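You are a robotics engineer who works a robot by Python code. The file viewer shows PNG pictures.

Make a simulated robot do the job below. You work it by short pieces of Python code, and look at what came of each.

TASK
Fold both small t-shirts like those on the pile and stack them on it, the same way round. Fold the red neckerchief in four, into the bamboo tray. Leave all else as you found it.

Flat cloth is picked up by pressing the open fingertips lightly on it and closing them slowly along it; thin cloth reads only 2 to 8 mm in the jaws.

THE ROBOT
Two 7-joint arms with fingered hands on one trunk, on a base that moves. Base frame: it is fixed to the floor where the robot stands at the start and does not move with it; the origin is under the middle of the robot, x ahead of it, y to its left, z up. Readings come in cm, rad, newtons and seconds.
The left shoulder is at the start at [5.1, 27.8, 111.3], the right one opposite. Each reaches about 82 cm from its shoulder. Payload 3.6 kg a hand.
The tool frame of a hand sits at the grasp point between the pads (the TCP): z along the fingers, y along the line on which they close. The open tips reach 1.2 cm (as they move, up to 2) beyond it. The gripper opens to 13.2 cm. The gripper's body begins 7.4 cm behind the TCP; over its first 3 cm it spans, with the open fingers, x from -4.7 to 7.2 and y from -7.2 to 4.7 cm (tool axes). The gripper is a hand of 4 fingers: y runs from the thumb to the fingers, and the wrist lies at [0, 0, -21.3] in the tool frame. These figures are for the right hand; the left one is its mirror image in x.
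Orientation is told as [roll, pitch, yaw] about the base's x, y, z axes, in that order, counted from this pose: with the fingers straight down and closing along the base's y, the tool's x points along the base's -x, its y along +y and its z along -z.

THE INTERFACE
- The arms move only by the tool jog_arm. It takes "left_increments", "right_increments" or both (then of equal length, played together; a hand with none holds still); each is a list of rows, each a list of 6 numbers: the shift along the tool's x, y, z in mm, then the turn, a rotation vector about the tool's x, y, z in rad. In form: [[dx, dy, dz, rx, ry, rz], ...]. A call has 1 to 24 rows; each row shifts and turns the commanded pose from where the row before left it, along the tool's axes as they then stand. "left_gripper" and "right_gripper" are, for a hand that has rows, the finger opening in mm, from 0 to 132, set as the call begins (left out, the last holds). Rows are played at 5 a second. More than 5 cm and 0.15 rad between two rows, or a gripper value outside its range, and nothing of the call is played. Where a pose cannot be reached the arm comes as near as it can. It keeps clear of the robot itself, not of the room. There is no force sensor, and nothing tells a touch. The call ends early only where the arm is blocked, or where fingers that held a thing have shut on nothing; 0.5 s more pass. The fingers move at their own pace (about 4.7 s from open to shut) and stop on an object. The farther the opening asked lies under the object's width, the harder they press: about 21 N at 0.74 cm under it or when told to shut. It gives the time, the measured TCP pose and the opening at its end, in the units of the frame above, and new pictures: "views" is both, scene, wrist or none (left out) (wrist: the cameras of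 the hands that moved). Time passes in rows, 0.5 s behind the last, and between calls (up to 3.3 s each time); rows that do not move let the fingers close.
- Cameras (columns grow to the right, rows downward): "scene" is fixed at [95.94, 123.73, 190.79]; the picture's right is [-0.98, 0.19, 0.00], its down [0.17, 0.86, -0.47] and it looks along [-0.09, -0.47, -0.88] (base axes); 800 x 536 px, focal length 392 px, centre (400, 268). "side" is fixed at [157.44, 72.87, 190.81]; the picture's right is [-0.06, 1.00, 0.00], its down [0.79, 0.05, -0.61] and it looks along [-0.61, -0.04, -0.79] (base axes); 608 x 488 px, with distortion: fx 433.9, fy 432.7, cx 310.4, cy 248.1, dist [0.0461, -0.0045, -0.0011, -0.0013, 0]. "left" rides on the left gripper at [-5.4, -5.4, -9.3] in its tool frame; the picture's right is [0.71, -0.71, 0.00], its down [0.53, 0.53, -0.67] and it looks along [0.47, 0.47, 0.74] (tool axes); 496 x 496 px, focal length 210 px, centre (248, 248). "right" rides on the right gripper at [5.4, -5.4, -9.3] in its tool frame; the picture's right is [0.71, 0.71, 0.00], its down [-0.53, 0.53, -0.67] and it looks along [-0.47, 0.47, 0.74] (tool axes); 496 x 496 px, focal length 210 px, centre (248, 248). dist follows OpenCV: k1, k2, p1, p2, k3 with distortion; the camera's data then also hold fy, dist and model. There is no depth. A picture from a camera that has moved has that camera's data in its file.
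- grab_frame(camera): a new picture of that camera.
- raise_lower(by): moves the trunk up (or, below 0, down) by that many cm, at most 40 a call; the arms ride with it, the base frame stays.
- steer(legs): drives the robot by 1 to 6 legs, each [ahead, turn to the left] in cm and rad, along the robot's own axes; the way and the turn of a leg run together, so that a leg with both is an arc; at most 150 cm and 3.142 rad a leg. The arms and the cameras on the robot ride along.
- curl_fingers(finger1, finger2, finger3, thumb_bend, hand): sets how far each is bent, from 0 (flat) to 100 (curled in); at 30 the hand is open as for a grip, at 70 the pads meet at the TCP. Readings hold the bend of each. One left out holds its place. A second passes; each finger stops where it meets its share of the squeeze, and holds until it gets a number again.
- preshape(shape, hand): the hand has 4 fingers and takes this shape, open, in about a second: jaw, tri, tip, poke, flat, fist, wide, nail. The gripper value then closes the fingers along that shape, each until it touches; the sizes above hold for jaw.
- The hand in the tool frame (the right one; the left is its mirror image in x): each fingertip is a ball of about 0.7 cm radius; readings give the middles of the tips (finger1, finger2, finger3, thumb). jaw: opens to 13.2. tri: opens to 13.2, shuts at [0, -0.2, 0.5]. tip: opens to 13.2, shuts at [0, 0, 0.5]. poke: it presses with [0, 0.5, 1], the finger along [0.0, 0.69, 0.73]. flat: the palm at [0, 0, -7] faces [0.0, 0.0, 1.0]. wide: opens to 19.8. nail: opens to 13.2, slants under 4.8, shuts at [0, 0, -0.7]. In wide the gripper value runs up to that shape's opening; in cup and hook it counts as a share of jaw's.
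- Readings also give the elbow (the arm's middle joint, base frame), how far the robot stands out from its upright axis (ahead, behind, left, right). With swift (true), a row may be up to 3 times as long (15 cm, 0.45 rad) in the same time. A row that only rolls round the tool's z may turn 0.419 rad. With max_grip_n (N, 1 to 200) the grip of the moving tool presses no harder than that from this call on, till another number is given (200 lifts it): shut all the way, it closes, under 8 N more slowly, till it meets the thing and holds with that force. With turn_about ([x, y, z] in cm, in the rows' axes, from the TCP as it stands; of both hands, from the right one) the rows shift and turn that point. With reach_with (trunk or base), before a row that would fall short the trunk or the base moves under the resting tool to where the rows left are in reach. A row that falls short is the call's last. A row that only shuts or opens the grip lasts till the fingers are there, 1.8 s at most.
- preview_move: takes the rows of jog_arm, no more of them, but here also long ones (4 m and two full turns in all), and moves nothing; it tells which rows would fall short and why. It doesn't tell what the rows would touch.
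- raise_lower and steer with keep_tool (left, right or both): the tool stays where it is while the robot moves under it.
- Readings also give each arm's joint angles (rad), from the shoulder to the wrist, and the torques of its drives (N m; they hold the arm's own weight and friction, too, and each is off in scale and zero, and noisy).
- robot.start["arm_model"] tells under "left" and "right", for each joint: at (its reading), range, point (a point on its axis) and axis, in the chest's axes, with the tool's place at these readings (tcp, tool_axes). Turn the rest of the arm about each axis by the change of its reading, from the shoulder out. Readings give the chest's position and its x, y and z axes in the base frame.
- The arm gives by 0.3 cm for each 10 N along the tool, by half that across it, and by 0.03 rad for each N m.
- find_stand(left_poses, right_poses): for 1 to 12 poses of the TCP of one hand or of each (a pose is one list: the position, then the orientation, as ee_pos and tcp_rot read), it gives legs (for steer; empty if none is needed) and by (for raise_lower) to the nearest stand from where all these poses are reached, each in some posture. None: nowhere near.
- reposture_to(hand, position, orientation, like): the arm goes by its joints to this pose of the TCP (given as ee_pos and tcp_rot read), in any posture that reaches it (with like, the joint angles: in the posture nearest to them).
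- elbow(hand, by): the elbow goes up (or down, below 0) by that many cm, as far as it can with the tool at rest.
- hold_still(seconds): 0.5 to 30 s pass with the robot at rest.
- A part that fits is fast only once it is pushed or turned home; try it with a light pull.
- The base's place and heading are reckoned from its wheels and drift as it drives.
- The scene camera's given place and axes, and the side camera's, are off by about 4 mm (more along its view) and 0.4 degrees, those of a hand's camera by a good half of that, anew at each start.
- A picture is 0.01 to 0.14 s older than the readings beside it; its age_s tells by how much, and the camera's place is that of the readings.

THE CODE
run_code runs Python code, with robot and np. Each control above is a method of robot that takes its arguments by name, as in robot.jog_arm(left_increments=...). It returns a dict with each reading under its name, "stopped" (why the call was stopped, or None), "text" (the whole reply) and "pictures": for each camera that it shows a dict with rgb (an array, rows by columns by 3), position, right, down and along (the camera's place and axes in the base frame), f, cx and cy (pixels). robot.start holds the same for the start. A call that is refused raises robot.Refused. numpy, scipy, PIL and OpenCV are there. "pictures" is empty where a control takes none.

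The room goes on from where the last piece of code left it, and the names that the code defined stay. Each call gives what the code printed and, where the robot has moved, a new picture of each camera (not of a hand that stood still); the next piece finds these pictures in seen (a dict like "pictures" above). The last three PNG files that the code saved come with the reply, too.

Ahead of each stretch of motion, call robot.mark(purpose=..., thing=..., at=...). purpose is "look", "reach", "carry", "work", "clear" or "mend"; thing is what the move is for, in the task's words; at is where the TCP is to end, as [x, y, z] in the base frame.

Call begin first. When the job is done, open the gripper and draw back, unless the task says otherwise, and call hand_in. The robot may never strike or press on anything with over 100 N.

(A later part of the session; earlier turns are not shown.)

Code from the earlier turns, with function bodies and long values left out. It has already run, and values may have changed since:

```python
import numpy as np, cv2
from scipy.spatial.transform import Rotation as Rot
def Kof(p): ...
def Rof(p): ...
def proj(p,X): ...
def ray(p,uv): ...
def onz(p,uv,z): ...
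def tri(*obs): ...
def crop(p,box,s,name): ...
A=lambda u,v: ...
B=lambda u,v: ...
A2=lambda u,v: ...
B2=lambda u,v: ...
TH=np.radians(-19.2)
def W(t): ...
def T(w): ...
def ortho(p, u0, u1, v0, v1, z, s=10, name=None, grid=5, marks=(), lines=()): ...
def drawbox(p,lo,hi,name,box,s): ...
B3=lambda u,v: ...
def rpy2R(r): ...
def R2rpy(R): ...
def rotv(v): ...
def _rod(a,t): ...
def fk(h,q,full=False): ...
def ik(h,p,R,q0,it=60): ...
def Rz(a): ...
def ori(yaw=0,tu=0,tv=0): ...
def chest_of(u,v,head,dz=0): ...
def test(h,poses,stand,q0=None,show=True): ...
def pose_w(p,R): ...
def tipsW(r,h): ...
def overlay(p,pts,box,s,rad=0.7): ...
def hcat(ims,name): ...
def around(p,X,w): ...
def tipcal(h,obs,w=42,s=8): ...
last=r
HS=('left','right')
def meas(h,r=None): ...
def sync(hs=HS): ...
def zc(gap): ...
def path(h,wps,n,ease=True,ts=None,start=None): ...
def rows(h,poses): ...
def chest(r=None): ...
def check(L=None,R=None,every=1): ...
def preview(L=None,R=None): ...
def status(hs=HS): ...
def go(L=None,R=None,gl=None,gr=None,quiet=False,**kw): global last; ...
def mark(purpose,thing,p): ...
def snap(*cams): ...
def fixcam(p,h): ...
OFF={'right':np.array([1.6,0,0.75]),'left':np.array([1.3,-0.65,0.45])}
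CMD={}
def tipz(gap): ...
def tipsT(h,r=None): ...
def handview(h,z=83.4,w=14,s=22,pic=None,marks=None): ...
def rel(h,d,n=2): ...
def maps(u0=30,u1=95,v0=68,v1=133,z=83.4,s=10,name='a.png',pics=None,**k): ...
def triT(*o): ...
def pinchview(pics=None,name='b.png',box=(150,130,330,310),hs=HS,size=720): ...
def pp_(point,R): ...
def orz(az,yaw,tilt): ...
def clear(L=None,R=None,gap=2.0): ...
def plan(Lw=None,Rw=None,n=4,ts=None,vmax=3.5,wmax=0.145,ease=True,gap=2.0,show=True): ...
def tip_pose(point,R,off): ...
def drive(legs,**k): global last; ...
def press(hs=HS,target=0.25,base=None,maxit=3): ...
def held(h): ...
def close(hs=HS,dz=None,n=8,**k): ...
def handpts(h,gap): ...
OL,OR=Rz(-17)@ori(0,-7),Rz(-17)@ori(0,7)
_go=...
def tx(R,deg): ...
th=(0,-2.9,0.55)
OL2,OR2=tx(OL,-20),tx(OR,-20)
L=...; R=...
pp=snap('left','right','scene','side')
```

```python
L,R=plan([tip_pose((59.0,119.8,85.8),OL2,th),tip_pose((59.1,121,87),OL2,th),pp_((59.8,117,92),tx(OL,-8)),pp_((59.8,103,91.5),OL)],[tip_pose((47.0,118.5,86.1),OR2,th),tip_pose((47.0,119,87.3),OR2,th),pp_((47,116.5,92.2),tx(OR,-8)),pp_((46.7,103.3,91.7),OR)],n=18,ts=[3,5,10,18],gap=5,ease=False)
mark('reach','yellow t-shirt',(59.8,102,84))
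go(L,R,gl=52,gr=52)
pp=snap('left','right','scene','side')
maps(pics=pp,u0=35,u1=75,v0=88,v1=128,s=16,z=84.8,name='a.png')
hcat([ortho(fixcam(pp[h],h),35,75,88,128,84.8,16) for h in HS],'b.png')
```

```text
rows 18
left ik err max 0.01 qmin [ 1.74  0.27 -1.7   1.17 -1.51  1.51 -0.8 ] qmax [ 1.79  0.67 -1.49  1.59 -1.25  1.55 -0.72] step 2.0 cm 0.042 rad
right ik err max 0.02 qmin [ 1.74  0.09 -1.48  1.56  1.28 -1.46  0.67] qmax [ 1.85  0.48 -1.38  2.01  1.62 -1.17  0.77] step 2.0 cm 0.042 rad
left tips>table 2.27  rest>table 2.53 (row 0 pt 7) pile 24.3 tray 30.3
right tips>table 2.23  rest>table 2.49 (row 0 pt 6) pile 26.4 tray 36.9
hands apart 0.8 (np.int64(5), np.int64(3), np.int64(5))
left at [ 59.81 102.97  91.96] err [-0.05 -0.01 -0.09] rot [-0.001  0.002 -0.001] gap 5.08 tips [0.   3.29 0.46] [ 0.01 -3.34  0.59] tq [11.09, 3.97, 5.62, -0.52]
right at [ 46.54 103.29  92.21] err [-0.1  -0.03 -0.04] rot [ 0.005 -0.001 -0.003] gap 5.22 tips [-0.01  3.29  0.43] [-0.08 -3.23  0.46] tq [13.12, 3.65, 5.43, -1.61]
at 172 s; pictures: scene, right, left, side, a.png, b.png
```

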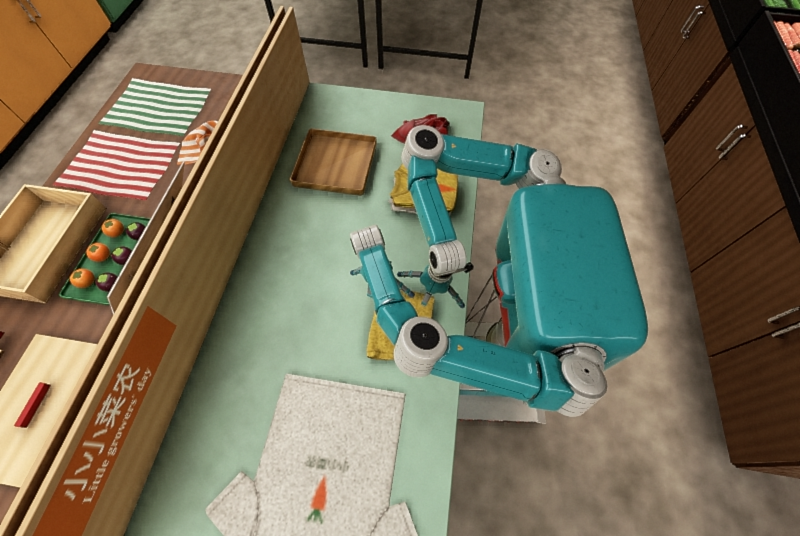

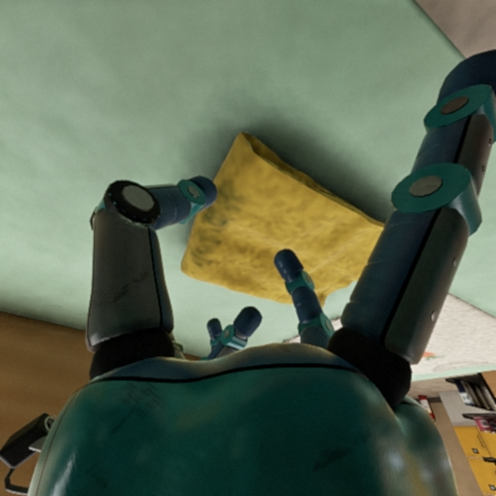

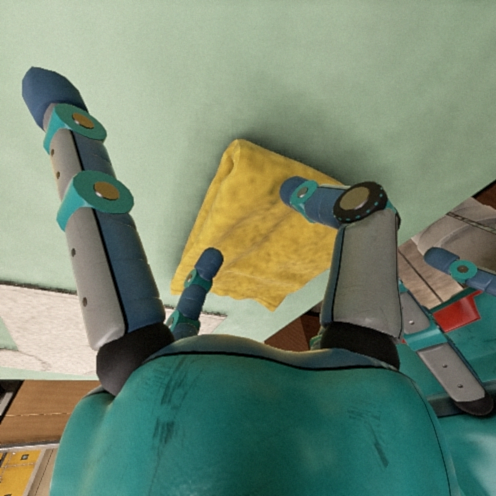

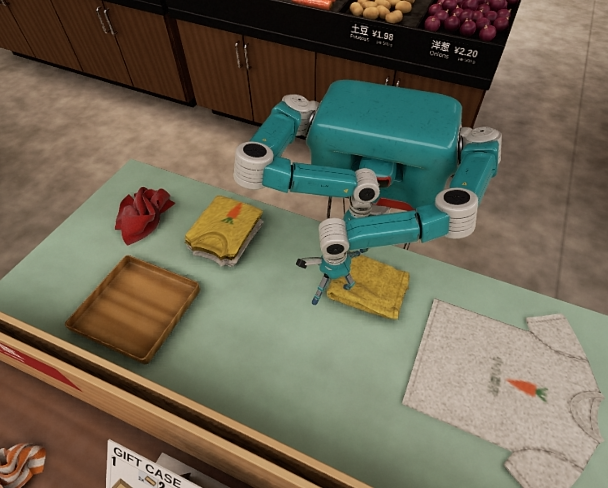

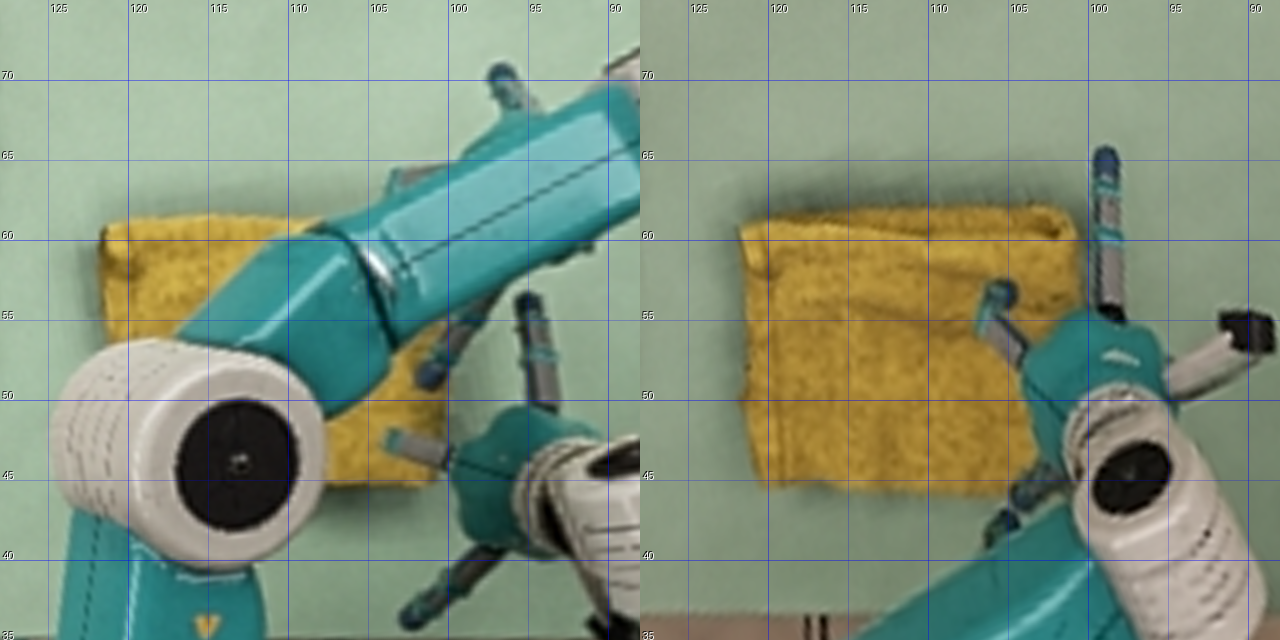

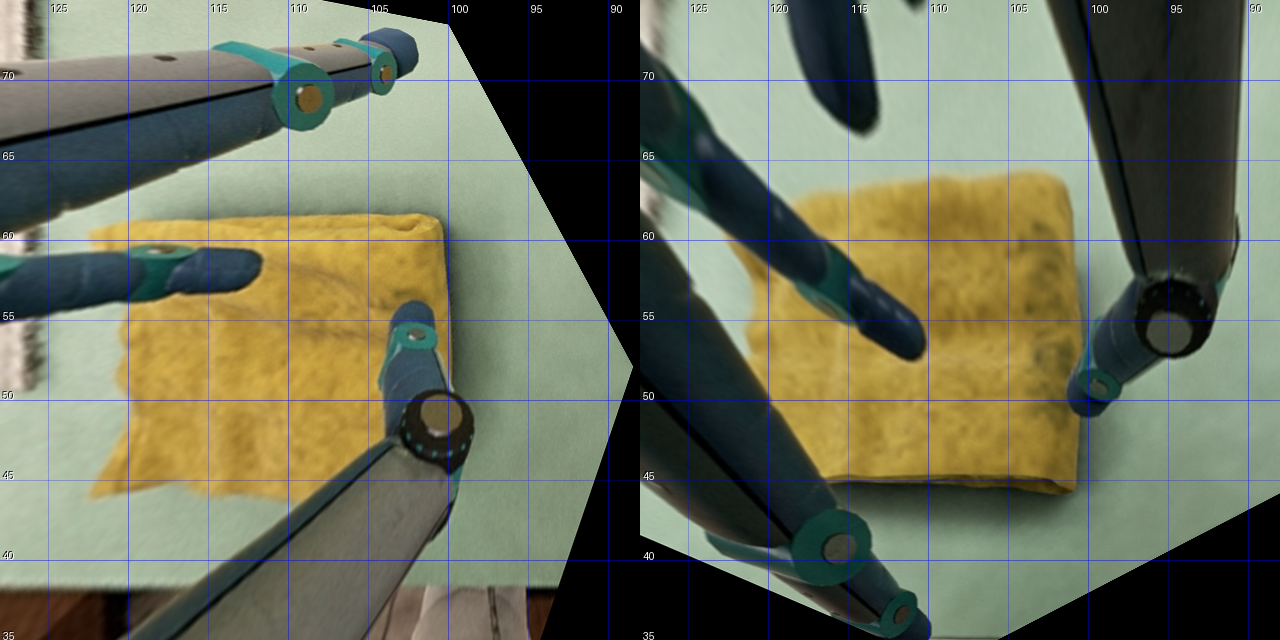

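```python
def pair(C,psi,tau,s=13.2,OLx=None,ORx=None):
    M=Rz(psi)@rotv([-np.radians(tau),0,0]); C=np.array(C,float)
    return pp_(C+M@[s/2,0,0],M@(OL if OLx is None else OLx)),pp_(C+M@[-s/2,0,0],M@(OR if ORx is None else ORx))
def bodyd(X):  # chest-frame points -> distance to chest and head
    def bx(lo,hi): return np.linalg.norm(np.maximum(0,np.maximum(np.array(lo)-X,X-np.array(hi))),axis=-1)
    return np.minimum(bx((-13,-19,-22),(13,19,11)),bx((0,-6,-12),(17,6,-3)))
def sim(seq,q0=None,show=True):
    """seq: list of (stand,(pl,Rl),(pr,Rr)); interpolates and tracks both arms"""
    q={h:np.array(last[h+'_joint angles']) for h in HS} if q0 is None else dict(q0)
    for a,b in zip(seq[:-1],seq[1:]):
        res={h:[0,99] for h in HS}; dmin=99
        for t in np.linspace(0,1,7)[1:]:
            st=np.array(a[0])*(1-t)+np.array(b[0])*t; c,Rc=chest_of(*st); seg={}
            for k,h in enumerate(HS):
                if a[1+k] is None: continue
                p=a[1+k][0]*(1-t)+b[1+k][0]*t; Rm=rotv(t*Rot.from_matrix(b[1+k][1]@a[1+k][1].T).as_rotvec())@a[1+k][1]
                q[h],e=ik(h,Rc.T@(p-c),Rc.T@Rm,q[h]); P_,Rt,pts,_=fk(h,q[h],True)
                H=handpts(h,0); X=np.vstack([P_+H[:,:3]@Rt.T,[pts[3]*(1-x)+pts[5]*x for x in np.linspace(0,1,6)]]); rr=np.r_[H[:,3],[4.5]*6]
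                res[h][0]=max(res[h][0],e); res[h][1]=min(res[h][1],(bodyd(X)-rr).min()); seg[h]=(X[[10,11,12,13,18,19,20,21,22,23]],rr[[10,11,12,13,18,19,20,21,22,23]])
            if len(seg)==2: dmin=min(dmin,(np.linalg.norm(seg['left'][0][:,None]-seg['right'][0][None],axis=-1)-seg['left'][1][:,None]-seg['right'][1][None]).min())
        if show: print(np.round(b[0],0),' | '.join('%s e%.1f body%.1f %s'%(h[0],res[h][0],res[h][1],q[h].round(1)) for h in HS),'arms %.1f'%dmin)
    return q
def stand():
    b=last['robot x, y, heading']; t=T([b[0],b[1],0])+(OFF['left']+OFF['right'])/2
    return (t[0],t[1],np.degrees(b[2]-TH),last['chest position'][2]-109.6)
s0=stand(); print(s0)
# reference: the pose that was refused
sim([((14.5,102.6,-15.3,0),CMD['left'],CMD['right']),((14.5,102.6,-15.3,0),pp_((59.7,107.5,93),OL),pp_((46.9,108,93.3),OR))])
def carried(st0,st1,poses):
    M=Rz(st1[2]-st0[2]); return [(np.array([st1[0],st1[1],0])+M@(p-np.array([st0[0],st0[1],0])),M@R_) for p,R_ in poses]
for st1 in [(13,104,-48,0),(8,88,-30,0),(6,75,-12,0)]:
    print('stand',st1)
    far=pair((66.5,63,108),90,45)
    pre=carried(st1,s0,[(p+np.array([0,0,4]),R_) for p,R_ in pair((60,68,108),90,45)])
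    print('pre',[p.round(0) for p,_ in pre])
    q=sim([(s0,CMD['left'],CMD['right']),(s0,*pair((53,102,84),0,0)),(s0,*pair((54,106,108),15,10)),(s0,*pre)])
    sim([(st1,*carried(s0,st1,pre)),(st1,*far),(st1,*pair((54,63,103),90,50)),(st1,*pair((44,63,91),90,55))],q)
```

```text
(np.float64(14.376353587667275), np.float64(100.83019701392806), np.float64(6.678196034912572), -0.01999999999999602)
[ 14. 103. -15.   0.] l e0.0 body17.5 [ 1.7  0.9 -1.5  1.8 -1.2  1.4 -0.4] | r e0.0 body3.6 [ 1.9  0.1 -1.3  1.6  1.7 -1.5  0.3] arms 5.9
stand (13, 104, -48, 0)
pre [array([ 65., 122., 112.]), array([ 76., 114., 112.])]
[ 14. 101.   7.  -0.] l e0.0 body16.8 [ 1.7  0.2 -1.5  1.1 -1.3  1.4 -0.8] | r e0.0 body4.3 [ 1.7  0.5 -1.5  2.   1.4 -1.4  0.8] arms 4.6
[ 14. 101.   7.  -0.] l e0.0 body17.3 [ 1.9  0.6 -1.3  1.3 -1.1  1.6 -0.6] | r e0.0 body4.4 [ 2.1  0.5 -1.2  1.7  2.  -1.8  0.3] arms 5.4
[ 14. 101.   7.  -0.] l e0.0 body17.1 [ 2.3  0.7 -1.8  1.6 -1.6  1.6  1.8] | r e0.0 body10.5 [ 1.8  0.5 -1.1  1.   1.7 -1.  -2.8] arms -1.4
[ 13 104 -48   0] l e0.0 body17.3 [ 2.1  0.6 -1.8  1.4 -1.7  1.5  1.6] | r e3.8 body17.0 [ 1.8  0.3 -1.1  0.6  1.7 -0.9 -3. ] arms 5.4
[ 13 104 -48   0] l e0.0 body14.8 [ 2.2  0.4 -1.8  1.6 -1.7  1.6  2. ] | r e2.1 body17.8 [ 1.4  0.7 -1.   1.4  1.5 -0.9 -2.8] arms 5.3
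[ 13 104 -48   0] l e0.0 body10.2 [ 2.1  0.  -1.9  1.5 -1.7  1.7  2.3] | r e0.0 body23.9 [ 1.   0.9 -1.   1.8  1.3 -0.6 -2.7] arms 6.3
stand (8, 88, -30, 0)
pre [array([ 64., 121., 112.]), array([ 72., 110., 112.])]
[ 14. 101.   7.  -0.] l e0.0 body16.8 [ 1.7  0.2 -1.5  1.1 -1.3  1.4 -0.8] | r e0.0 body4.3 [ 1.7  0.5 -1.5  2.   1.4 -1.4  0.8] arms 4.6
[ 14. 101.   7.  -0.] l e0.0 body17.3 [ 1.9  0.6 -1.3  1.3 -1.1  1.6 -0.6] | r e0.0 body4.4 [ 2.1  0.5 -1.2  1.7  2.  -1.8  0.3] arms 5.4
[ 14. 101.   7.  -0.] l e0.0 body16.5 [ 2.2  0.9 -1.7  1.9 -1.7  1.5  1.6] | r e0.0 body9.6 [ 1.8  0.7 -1.2  1.5  1.4 -1.  -2.1] arms 0.4
[  8  88 -30   0] l e0.0 body16.8 [ 2.1  0.7 -1.7  1.6 -1.8  1.4  1.5] | r e0.0 body19.5 [ 1.7  0.5 -1.2  1.1  1.4 -0.9 -2.4] arms 6.3
[  8  88 -30   0] l e0.0 body13.7 [ 2.2  0.6 -1.7  1.9 -1.8  1.5  2. ] | r e0.0 body20.2 [ 1.6  0.9 -1.3  1.9  1.  -0.9 -1.8] arms 6.3
[  8  88 -30   0] l e0.0 body0.7 [ 2.1  0.2 -1.8  2.  -1.9  1.7  2.4] | r e0.0 body13.2 [ 1.2  1.1 -1.3  2.3  0.4 -0.9 -1.5] arms 6.3
stand (6, 75, -12, 0)
pre [array([ 65., 118., 112.]), array([ 70., 105., 112.])]
[ 14. 101.   7.  -0.] l e0.0 body16.8 [ 1.7  0.2 -1.5  1.1 -1.3  1.4 -0.8] | r e0.0 body4.3 [ 1.7  0.5 -1.5  2.   1.4 -1.4  0.8] arms 4.6
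[ 14. 101.   7.  -0.] l e0.0 body17.3 [ 1.9  0.6 -1.3  1.3 -1.1  1.6 -0.6] | r e0.0 body4.4 [ 2.1  0.5 -1.2  1.7  2.  -1.8  0.3] arms 5.4
[ 14. 101.   7.  -0.] l e0.0 body16.8 [ 2.2  0.9 -1.6  1.9 -1.7  1.3  1.3] | r e0.0 body9.0 [ 1.9  0.8 -1.3  1.7  1.2 -1.2 -1.6] arms 2.0
[  6  75 -12   0] l e0.0 body17.1 [ 2.1  0.7 -1.6  1.6 -1.8  1.2  1.3] | r e0.0 body18.7 [ 1.8  0.8 -1.3  1.5  1.2 -1.1 -1.8] arms 6.3
[  6  75 -12   0] l e0.0 body11.7 [ 2.1  0.7 -1.7  2.1 -2.   1.4  1.8] | r e0.0 body14.6 [ 1.7  1.  -1.3  2.2  0.9 -1.2 -1.3] arms 6.3
[  6  75 -12   0] l e0.0 body-2.6 [ 2.   0.3 -1.8  2.2 -2.2  1.7  2.3] | r e0.3 body-4.5 [ 0.  -0.3 -0.4  2.5 -0.2 -1.6 -3. ] arms 6.2
at 172 s; pictures: none, as the robot has not moved
```

```python
def turned(st,deg,ahead=0):
    h0=np.radians(st[2]);h1=h0+np.radians(deg); c=np.array(st[:2])+4.5*np.array([np.cos(h0),np.sin(h0)])
    p=c+(ahead-4.5)*np.array([np.cos(h1),np.sin(h1)]); return (p[0],p[1],st[2]+deg,st[3])
def pair2(C,psi,tau,dl=0,dr=0):
    l,r=pair(C,psi,tau); return pp_(l[0]+0.55*l[1][:,2],l[1]@Rz(-dl)),pp_(r[0]+0.55*r[1][:,2],r[1]@Rz(-dr))
for deg,ah,back in [(-50,0,0),(-55,0,0),(-57,9,-6)]:
    sb=turned(s0,0,back); st1=turned(sb,deg,ah); print('stand',np.round(st1,1))
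    pre=pair((62,108,112),90,35)
    q=sim([(s0,CMD['left'],CMD['right']),(s0,*pair((53,102,84),0,0)),(s0,*pair((54,106,104),0,5)),(s0,*pair((58,107,110),45,20)),(s0,*pre)])
    sim([(st1,*carried(s0,st1,pre)),(st1,*pair2((66,63,112),90,55,0,-15)),(st1,*pair2((66,63,108),90,55,0,-15)),(st1,*pair2((54,63,103),90,55,0,-10)),(st1,*pair((44,63,91),90,55))],q)
```

```text
stand [ 15.6 104.4 -43.3  -0. ]
[ 14. 101.   7.  -0.] l e0.0 body16.8 [ 1.7  0.2 -1.5  1.1 -1.3  1.4 -0.8] | r e0.0 body4.3 [ 1.7  0.5 -1.5  2.   1.4 -1.4  0.8] arms 4.6
[ 14. 101.   7.  -0.] l e0.0 body16.6 [ 1.9  0.4 -1.4  1.2 -1.1  1.7 -0.8] | r e0.0 body4.4 [ 2.   0.4 -1.3  1.7  1.9 -1.7  0.6] arms 3.8
[ 14. 101.   7.  -0.] l e0.0 body17.2 [ 1.9  0.8 -1.3  1.5 -1.1  1.4 -0.1] | r e0.0 body6.3 [ 2.1  0.5 -1.2  1.7  1.8 -1.9 -0.3] arms 4.7
[ 14. 101.   7.  -0.] l e0.0 body17.4 [ 2.1  1.  -1.5  1.9 -1.5  1.2  1. ] | r e0.0 body13.8 [ 2.   0.8 -1.2  1.9  1.4 -1.6 -1.2] arms 5.3
[ 16. 104. -43.  -0.] l e0.0 body15.0 [ 2.2  0.4 -1.8  1.3 -1.8  1.6  1.6] | r e0.0 body17.0 [ 1.6  0.5 -1.   1.   1.6 -0.9 -2.7] arms 5.1
[ 16. 104. -43.  -0.] l e0.0 body15.0 [ 2.2  0.4 -1.8  1.3 -1.8  1.5  1.7] | r e0.0 body20.5 [ 1.6  0.6 -1.   1.   1.6 -0.8 -2.7] arms 6.3
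[ 16. 104. -43.  -0.] l e0.0 body13.2 [ 2.2  0.2 -1.8  1.4 -1.7  1.7  2. ] | r e0.0 body22.0 [ 1.4  0.9 -1.   1.7  1.4 -0.7 -2.5] arms 6.3
[ 16. 104. -43.  -0.] l e0.0 body8.2 [ 2.1 -0.1 -1.8  1.3 -1.8  1.7  2.2] | r e0.0 body24.4 [ 1.   1.2 -1.1  2.   1.2 -0.5 -2.5] arms 6.3
stand [ 15.9 104.7 -48.3  -0. ]
[ 14. 101.   7.  -0.] l e0.0 body16.8 [ 1.7  0.2 -1.5  1.1 -1.3  1.4 -0.8] | r e0.0 body4.3 [ 1.7  0.5 -1.5  2.   1.4 -1.4  0.8] arms 4.6
[ 14. 101.   7.  -0.] l e0.0 body16.6 [ 1.9  0.4 -1.4  1.2 -1.1  1.7 -0.8] | r e0.0 body4.4 [ 2.   0.4 -1.3  1.7  1.9 -1.7  0.6] arms 3.8
[ 14. 101.   7.  -0.] l e0.0 body17.2 [ 1.9  0.8 -1.3  1.5 -1.1  1.4 -0.1] | r e0.0 body6.3 [ 2.1  0.5 -1.2  1.7  1.8 -1.9 -0.3] arms 4.7
[ 14. 101.   7.  -0.] l e0.0 body17.4 [ 2.1  1.  -1.5  1.9 -1.5  1.2  1. ] | r e0.0 body13.8 [ 2.   0.8 -1.2  1.9  1.4 -1.6 -1.2] arms 5.3
[ 16. 105. -48.  -0.] l e0.0 body16.2 [ 2.2  0.6 -1.8  1.4 -1.8  1.6  1.7] | r e0.0 body17.0 [ 1.7  0.4 -0.9  0.7  1.7 -0.9 -2.9] arms 4.8
[ 16. 105. -48.  -0.] l e0.0 body16.2 [ 2.2  0.5 -1.8  1.5 -1.8  1.6  1.8] | r e0.0 body18.2 [ 1.6  0.4 -1.   0.8  1.7 -0.8 -2.8] arms 6.3
[ 16. 105. -48.  -0.] l e0.0 body14.0 [ 2.2  0.3 -1.8  1.5 -1.7  1.7  2. ] | r e0.0 body20.0 [ 1.4  0.8 -1.   1.5  1.5 -0.7 -2.6] arms 6.3
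[ 16. 105. -48.  -0.] l e0.0 body9.2 [ 2.  -0.  -1.8  1.4 -1.7  1.7  2.3] | r e0.0 body24.4 [ 1.1  1.  -1.1  1.9  1.3 -0.5 -2.7] arms 6.3
stand [ 15.8  97.2 -50.3  -0. ]
[ 14. 101.   7.  -0.] l e0.0 body16.8 [ 1.7  0.2 -1.5  1.1 -1.3  1.4 -0.8] | r e0.0 body4.3 [ 1.7  0.5 -1.5  2.   1.4 -1.4  0.8] arms 4.6
[ 14. 101.   7.  -0.] l e0.0 body16.6 [ 1.9  0.4 -1.4  1.2 -1.1  1.7 -0.8] | r e0.0 body4.4 [ 2.   0.4 -1.3  1.7  1.9 -1.7  0.6] arms 3.8
[ 14. 101.   7.  -0.] l e0.0 body17.2 [ 1.9  0.8 -1.3  1.5 -1.1  1.4 -0.1] | r e0.0 body6.3 [ 2.1  0.5 -1.2  1.7  1.8 -1.9 -0.3] arms 4.7
[ 14. 101.   7.  -0.] l e0.0 body17.4 [ 2.1  1.  -1.5  1.9 -1.5  1.2  1. ] | r e0.0 body13.8 [ 2.   0.8 -1.2  1.9  1.4 -1.6 -1.2] arms 5.3
[ 16.  97. -50.  -0.] l e0.0 body16.2 [ 2.3  0.8 -1.8  1.8 -1.8  1.7  1.8] | r e0.0 body16.5 [ 1.7  0.3 -1.   1.   1.6 -0.8 -2.5] arms 4.7
[ 16.  97. -50.  -0.] l e0.0 body16.5 [ 2.2  0.8 -1.8  1.9 -1.8  1.6  1.9] | r e0.0 body17.8 [ 1.7  0.3 -1.   1.   1.5 -0.8 -2.5] arms 6.3
[ 16.  97. -50.  -0.] l e0.0 body12.4 [ 2.2  0.5 -1.8  1.9 -1.7  1.8  2.3] | r e0.0 body19.3 [ 1.5  0.7 -1.1  1.7  1.3 -0.7 -2.2] arms 6.3
[ 16.  97. -50.  -0.] l e0.0 body3.0 [ 2.   0.1 -1.8  1.8 -1.7  1.8  2.6] | r e0.0 body20.1 [ 1.1  0.9 -1.2  2.   0.9 -0.6 -2.2] arms 6.3
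at 172 s; pictures: none, as the robot has not moved
```

```python
L,R=plan([pp_((59.6,102.4,87),OL),pp_((59.6,102.4,83.35),OL)],[pp_((46.7,102.9,87.2),OR),pp_((46.7,102.9,83.55),OR)],n=10,ts=[4,10],gap=5.2)
go(L,R); press(); status()
close(n=10)
pp=snap('left','right'); pinchview(pp,box=(130,90,370,330),name='c.png')
mark('carry','yellow t-shirt',(44,69.6,91))
L,R=plan([pp_((59.6,103.4,90),OL)],[pp_((46.7,103.8,90.2),OR)],n=6,show=False)
go(L,R); print({h:held(h) for h in HS})
pp=snap('left','right','scene','side'); pinchview(pp,box=(130,90,370,330))
```

```text
rows 10
left ik err max 0.02 qmin [ 1.67  0.19 -1.56  1.12 -1.33  1.4  -0.77] qmax [ 1.78  0.26 -1.49  1.17 -1.26  1.5  -0.76] step 1.2 cm 0.000 rad
right ik err max 0.02 qmin [ 1.66  0.42 -1.56  2.    1.42 -1.45  0.74] qmax [ 1.77  0.47 -1.43  2.02  1.6  -1.37  0.78] step 1.2 cm 0.000 rad
left tips>table -0.10  rest>table -0.89 (row 9 pt 7) pile 21.1 tray 27.3
right tips>table -0.15  rest>table -0.94 (row 9 pt 6) pile 25.3 tray 35.8
hands apart 1.3 (np.int64(4), np.int64(8), np.int64(9))
left at [ 59.67 102.4   84.4 ] err [0.   0.02 0.5 ] rot [ 0.008 -0.005 -0.001] gap 5.26 tips [0.09 3.22 0.46] [ 0.01 -3.34  0.59] tq [7.7, 2.1, 2.6, 0.49]
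right at [ 46.57 103.13  84.61] err [-0.07  0.21  0.51] rot [ 0.012 -0.007 -0.002] gap 5.18 tips [0.02 3.12 0.35] [-0.08 -3.23  0.46] tq [9.16, 1.62, 1.8, 0.19]
give {'left': np.float64(0.48), 'right': np.float64(0.49)}
left at [ 59.67 102.4   84.4 ] err [0.   0.02 0.5 ] rot [ 0.008 -0.005 -0.001] gap 5.26 tips [0.09 3.22 0.46] [ 0.01 -3.34  0.59] tq [7.7, 2.1, 2.6, 0.49]
right at [ 46.57 103.13  84.61] err [-0.07  0.21  0.51] rot [ 0.012 -0.007 -0.002] gap 5.18 tips [0.02 3.12 0.35] [-0.08 -3.23  0.46] tq [9.16, 1.62, 1.8, 0.19]
left at [ 59.65 102.33  84.25] err [-0.01 -0.05  0.38] rot [-0.001 -0.003 -0.002] gap 1.58 tips [-0.01  2.27  0.23] [-0.03  0.44  0.2 ] tq [8.37, 2.57, 3.11, -0.17]
right at [ 46.6  103.06  84.4 ] err [-0.03  0.14  0.33] rot [ 0.006  0.002 -0.003] gap 1.84 tips [0.08 2.3  0.18] [-0.03  0.31  0.18] tq [10.16, 1.19, 1.85, 0.24]
tips apart {'left': (np.float64(1.83), np.float64(0.03)), 'right': (np.float64(1.99), np.float64(0.0))}
left at [ 59.66 103.43  90.53] err [-0.    0.05 -0.02] rot [-0.003  0.001 -0.003] gap 1.51 tips [-0.01  2.27  0.23] [-0.03  0.44  0.2 ] tq [11.26, 3.36, 5.88, -0.64]
right at [ 46.57 103.82  90.77] err [-0.07  0.    0.02] rot [-0.002  0.002 -0.002] gap 1.48 tips [0.01 2.29 0.22] [-0.07  0.32  0.3 ] tq [12.34, 3.75, 5.62, -0.74]
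{'left': (np.float64(1.83), np.float64(0.03)), 'right': (np.float64(1.97), np.float64(-0.08))}
at 181 s; pictures: scene, right, left, side, c.png, b.png
```

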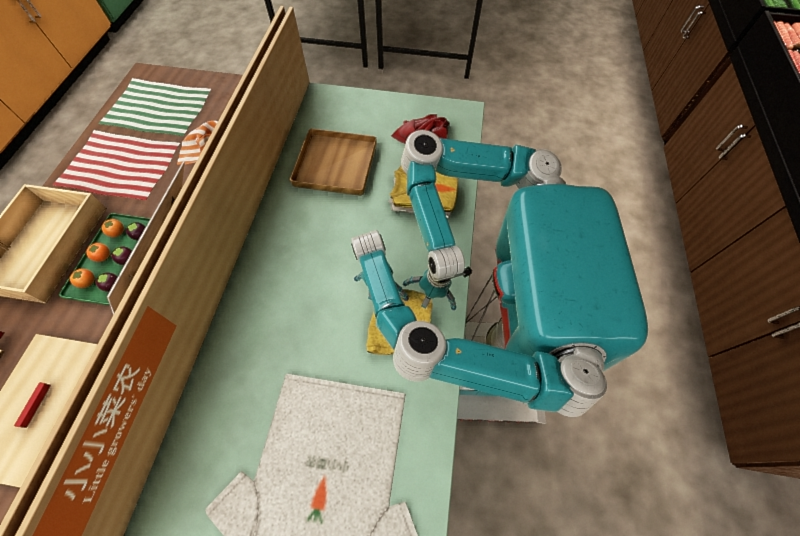

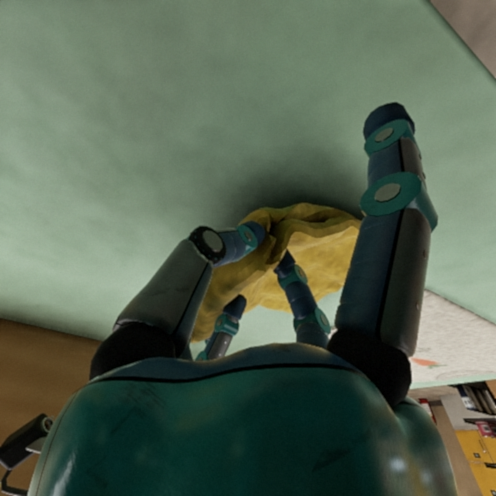

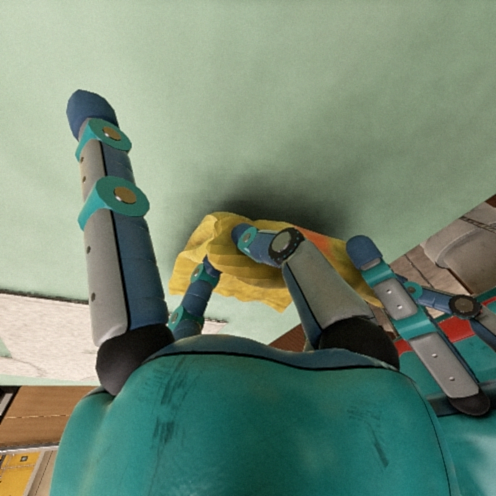

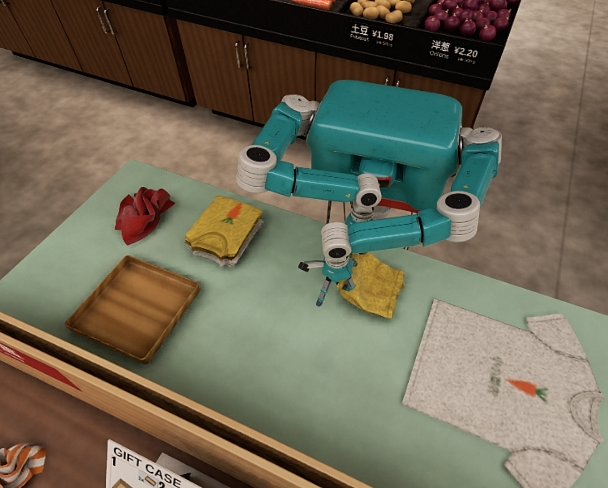

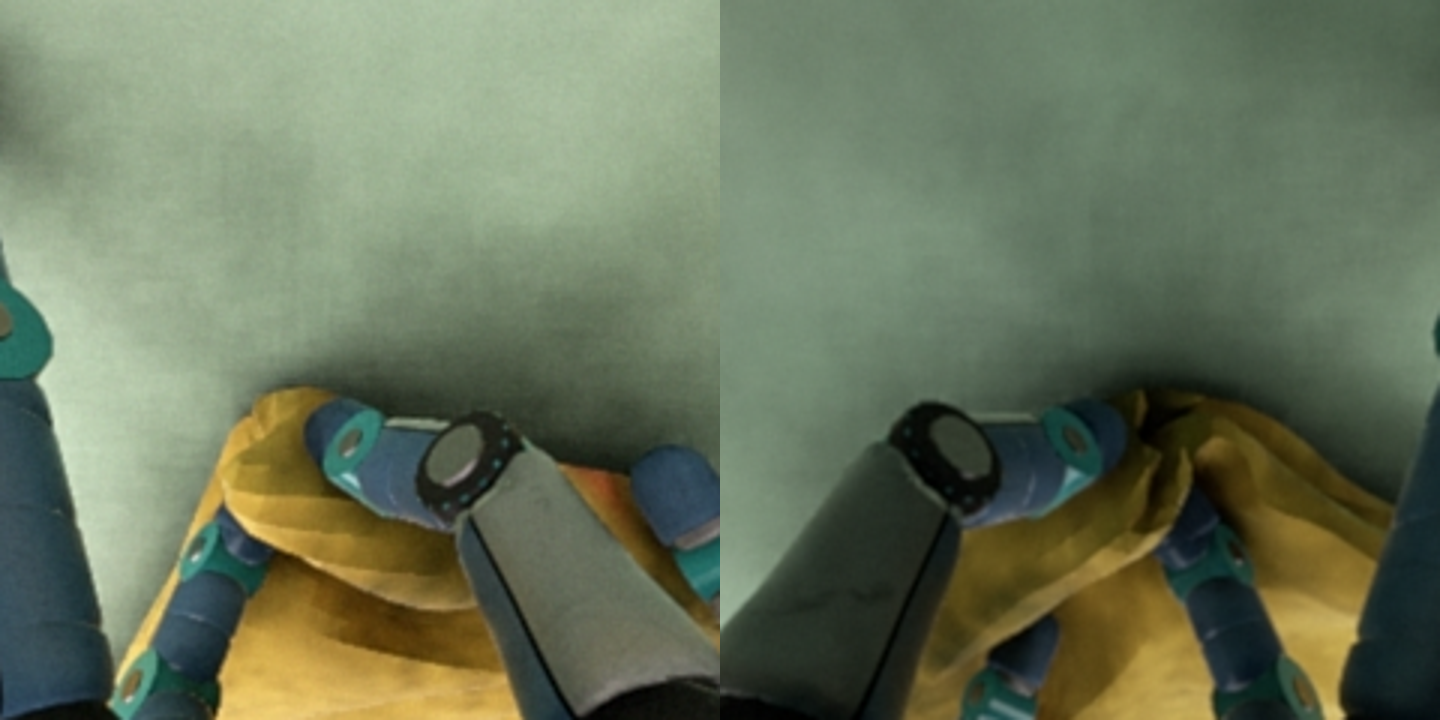

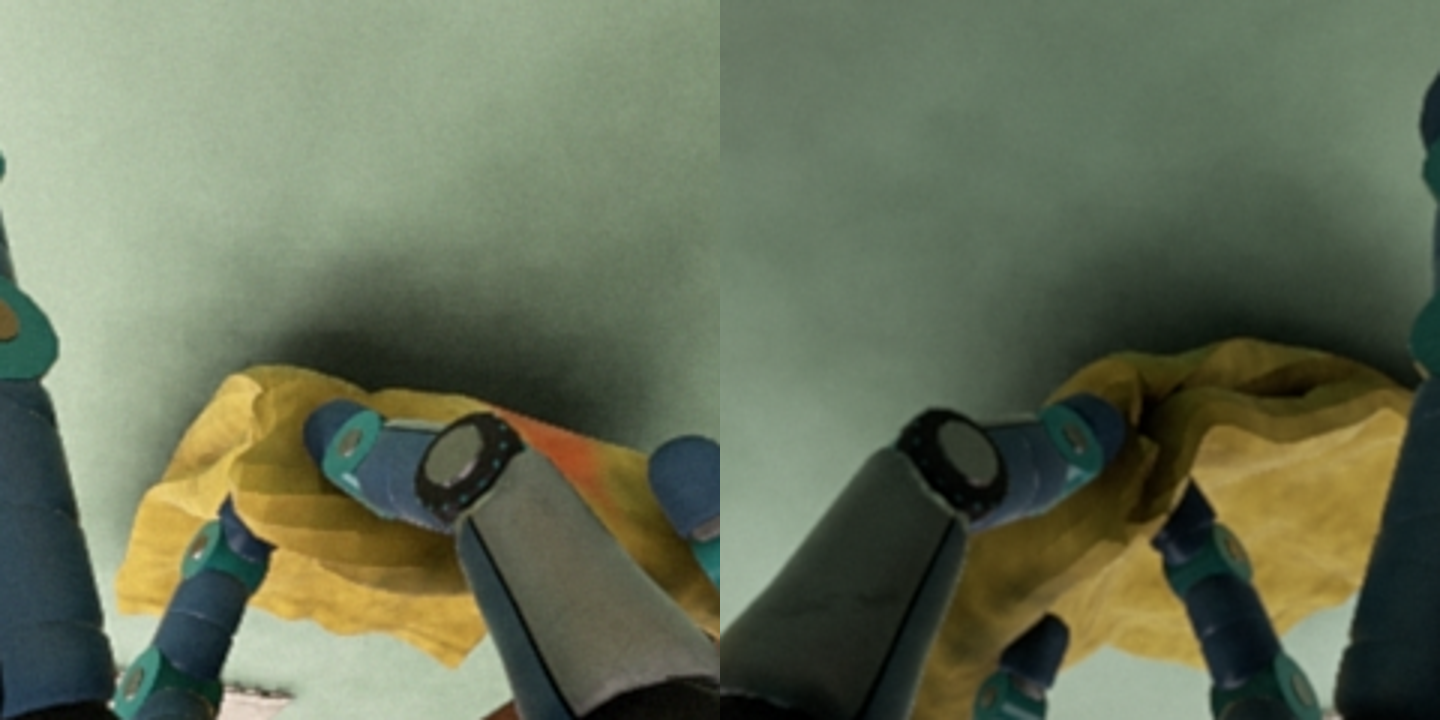

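```python
def pairplan(seq,s=12.9,**k):
    P_=[pair(*a[:3],s=s) if len(a)==3 else pair2s(*a,s=s) for a in seq]
    return plan([p[0] for p in P_],[p[1] for p in P_],**k)
def pair2s(C,psi,tau,dr,s=12.9):
    l,r=pair(C,psi,tau,s); return l,pp_(r[0]+0.55*r[1][:,2],r[1]@Rz(-dr))
L,R=pairplan([((53.5,107,98),0,0),((55,108,105.5),5,5),((57,108,110),30,13),((59.5,108,111.5),60,24),((62,108,112),90,35)],n=24,gap=0.6)
go(L,R); print({h:held(h) for h in HS})
pp=snap('scene','side')
hcat([overlay(pp[c],[],around(pp[c],W((62,108,102)),70),5) for c in ('scene','side')],'a.png')
```

```text
rows 24
left ik err max 0.02 qmin [ 1.78  0.31 -1.5   1.17 -1.5   1.2  -0.8 ] qmax [ 2.13  0.97 -1.32  1.88 -1.06  1.69  0.98] step 2.4 cm 0.126 rad
right ik err max 0.00 qmin [ 1.79  0.4  -1.42  1.61  1.38 -1.87 -1.2 ] qmax [ 2.06  0.74 -1.19  1.97  1.89 -1.46  0.73] step 2.5 cm 0.121 rad
left tips>table 7.62  rest>table 6.83 (row 0 pt 7) pile 25.0 tray 31.1
right tips>table 7.63  rest>table 6.84 (row 0 pt 6) pile 28.1 tray 35.5
hands apart 1.3 (np.int64(13), np.int64(3), np.int64(5))
left at [ 61.73 114.53 112.46] err [0.02 0.02 0.  ] rot [ 0.003 -0.002  0.001] gap 1.4 tips [0.03 2.18 0.23] [0.07 0.45 0.26] tq [8.92, 1.16, 5.48, -1.99]
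right at [ 61.6  101.56 112.38] err [-0.07  0.07 -0.06] rot [-0.     0.001 -0.001] gap 1.4 tips [0.01 2.29 0.22] [0.02 0.43 0.23] tq [12.26, 3.04, 5.84, -2.73]
{'left': (np.float64(1.73), np.float64(-0.03)), 'right': (np.float64(1.86), np.float64(-0.01))}
at 187 s; pictures: scene, right, left, side, a.png
```

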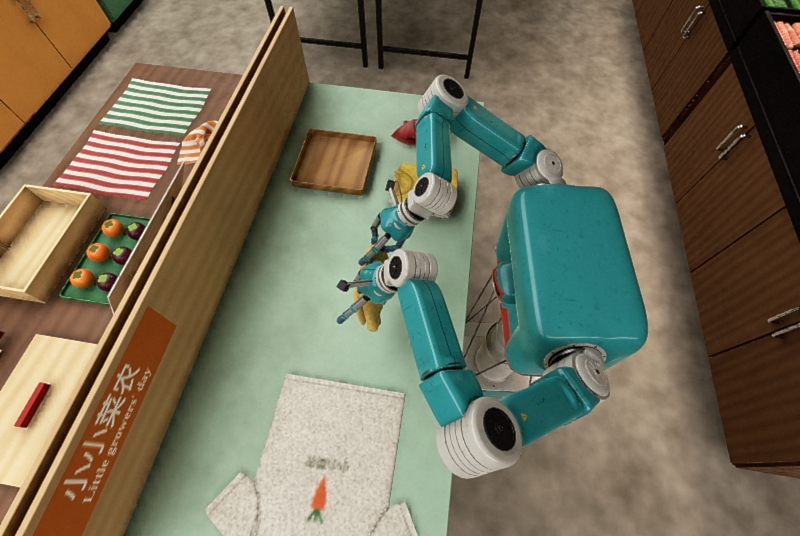

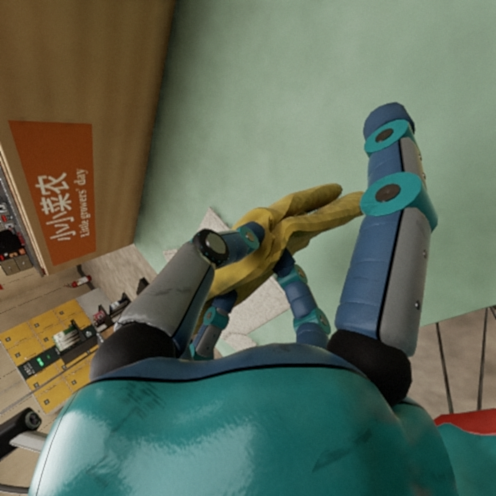

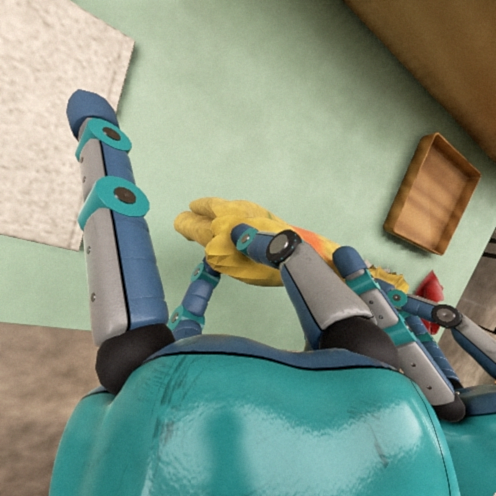

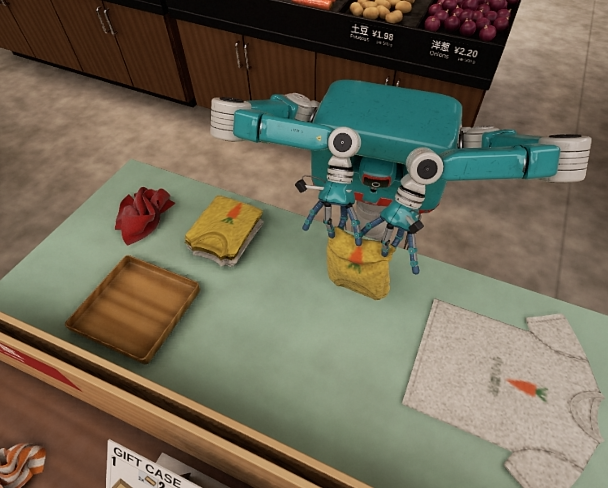

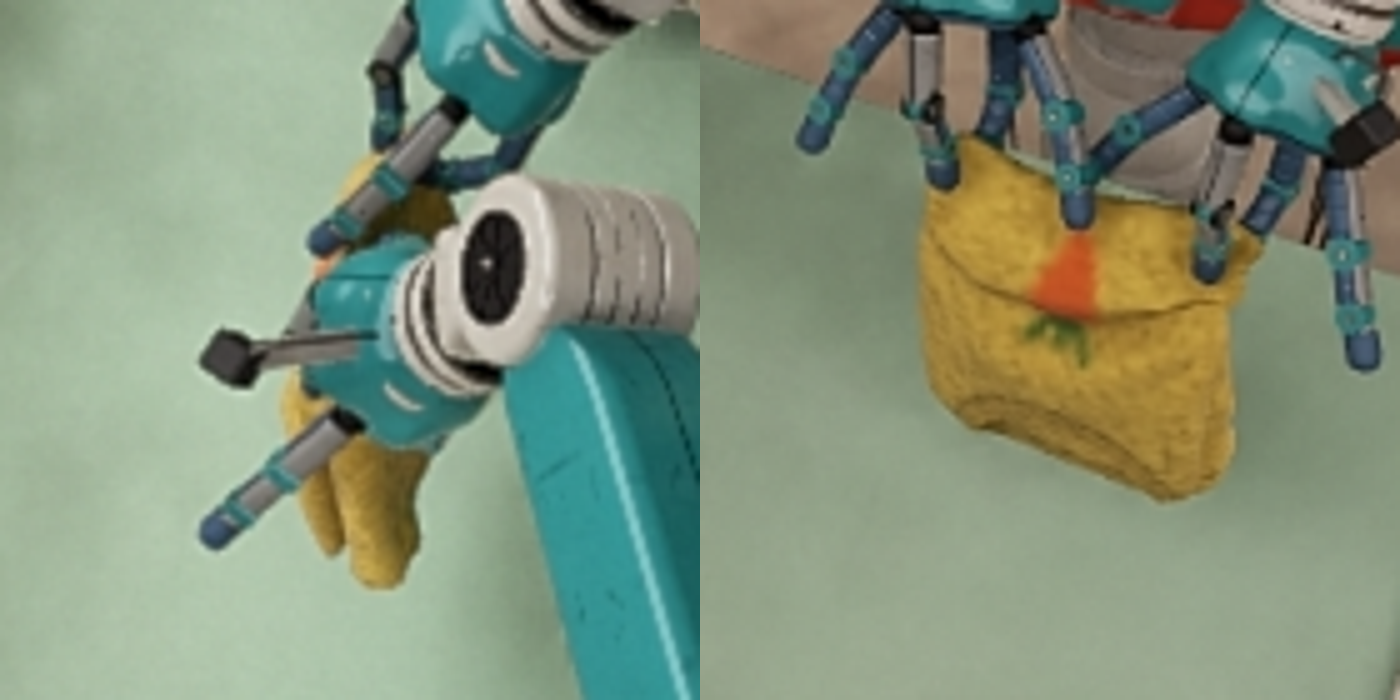

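```python
b1,b2=around(pp['scene'],W((62,108,102)),70),around(pp['side'],W((62,108,102)),70)
print(triT((pp['scene'],(b1[0]+333/5,b1[1]+555/5)),(pp['side'],(b2[0]+(1180-700)/5,b2[1]+498/5))))
print(triT((pp['scene'],(b1[0]+378/5,b1[1]+585/5)),(pp['side'],(b2[0]+(1232-700)/5,b2[1]+450/5))))
drive([[-2,np.radians(-49)]])
print({h:held(h) for h in HS})
pp=snap('scene','side','left','right')
X=np.vstack([W(tipsT(h)) for h in HS])
hcat([overlay(pp[c],X,around(pp[c],X.mean(0),65),6) for c in ('scene','side')],'a.png')
```

```text
(array([ 62.27, 115.72,  93.53]), [0.05, 0.05])
(array([ 59.44, 117.44,  95.09]), [0.01, 0.01])
base [ 13.6 104.7] head -43.7 None chest z 109.6
left [ 56.11  76.03 112.43]
right [ 45.64  68.32 112.44]
{'left': (np.float64(1.58), np.float64(0.04)), 'right': (np.float64(1.86), np.float64(-0.01))}
at 192 s; pictures: scene, right, left, side, a.png
```

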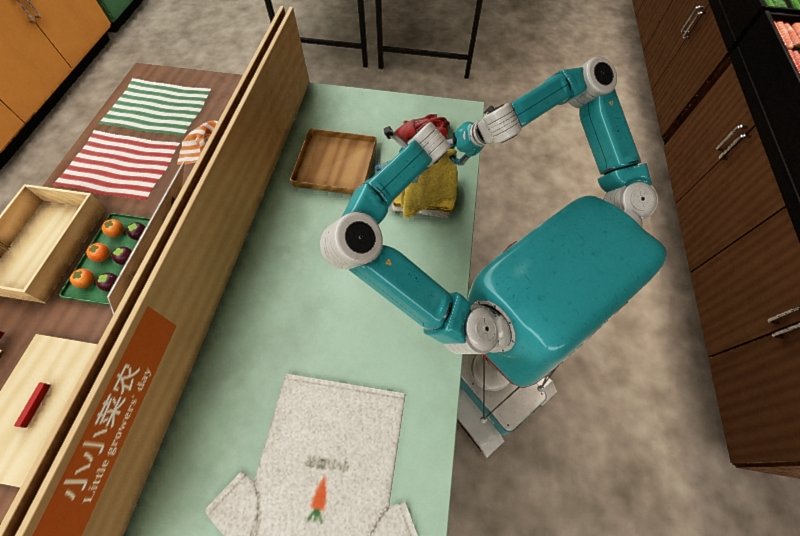

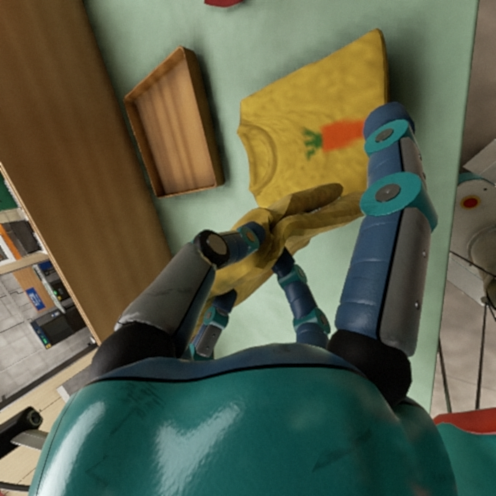

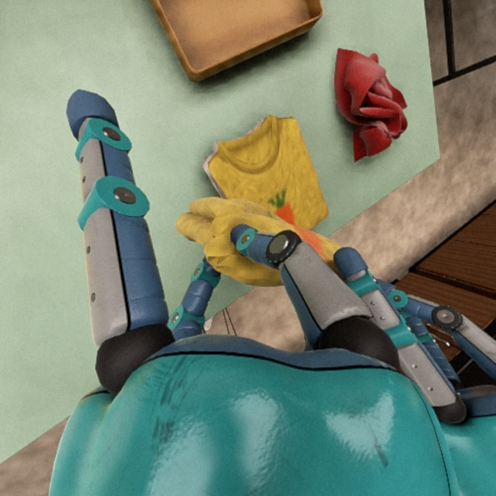

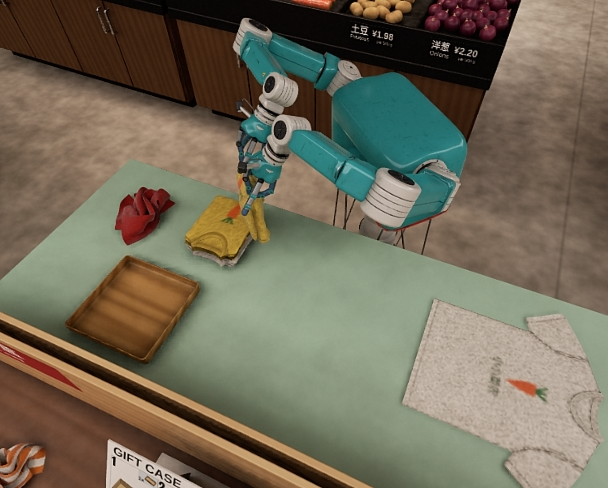

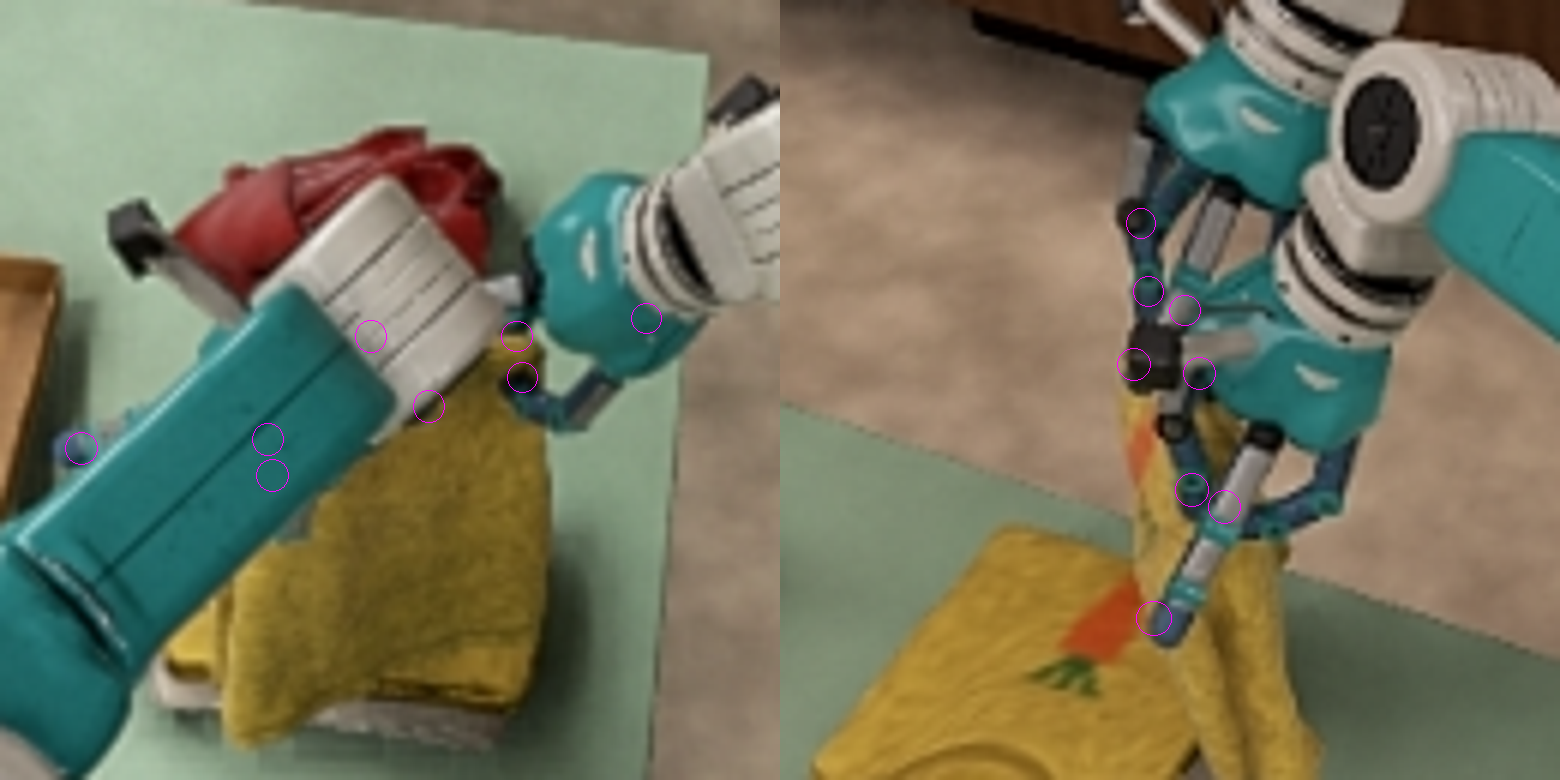

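```python
hcat([ortho(fixcam(seen[h],h),35,75,45,85,88.6 if h=='right' else 88.4,16) for h in HS],'b.png')
L,R=pairplan([((60,66,112),68,46,-7),((66,63,110.5),90,55,-15),((66,63,105.3),90,55,-15)],n=16,gap=0.6)
```

```text
rows 16
left ik err max 0.02 qmin [ 2.11  0.43 -1.84  1.33 -1.84  1.2   1.01] qmax [ 2.2   0.94 -1.53  1.86 -1.52  1.53  1.75] step 1.6 cm 0.093 rad
right ik err max 0.01 qmin [ 1.56  0.54 -1.28  0.97  1.29 -1.5  -2.68] qmax [ 2.    0.8  -1.07  1.89  1.67 -0.73 -1.22] step 2.7 cm 0.079 rad
left tips>table 21.11  rest>table 20.49 (row 15 pt 2) pile 14.5 tray 17.9
right tips>table 20.96  rest>table 17.53 (row 15 pt 4) pile 12.5 tray 15.5
hands apart 0.6 (np.int64(10), np.int64(4), np.int64(2))
at 192 s; pictures: b.png
```

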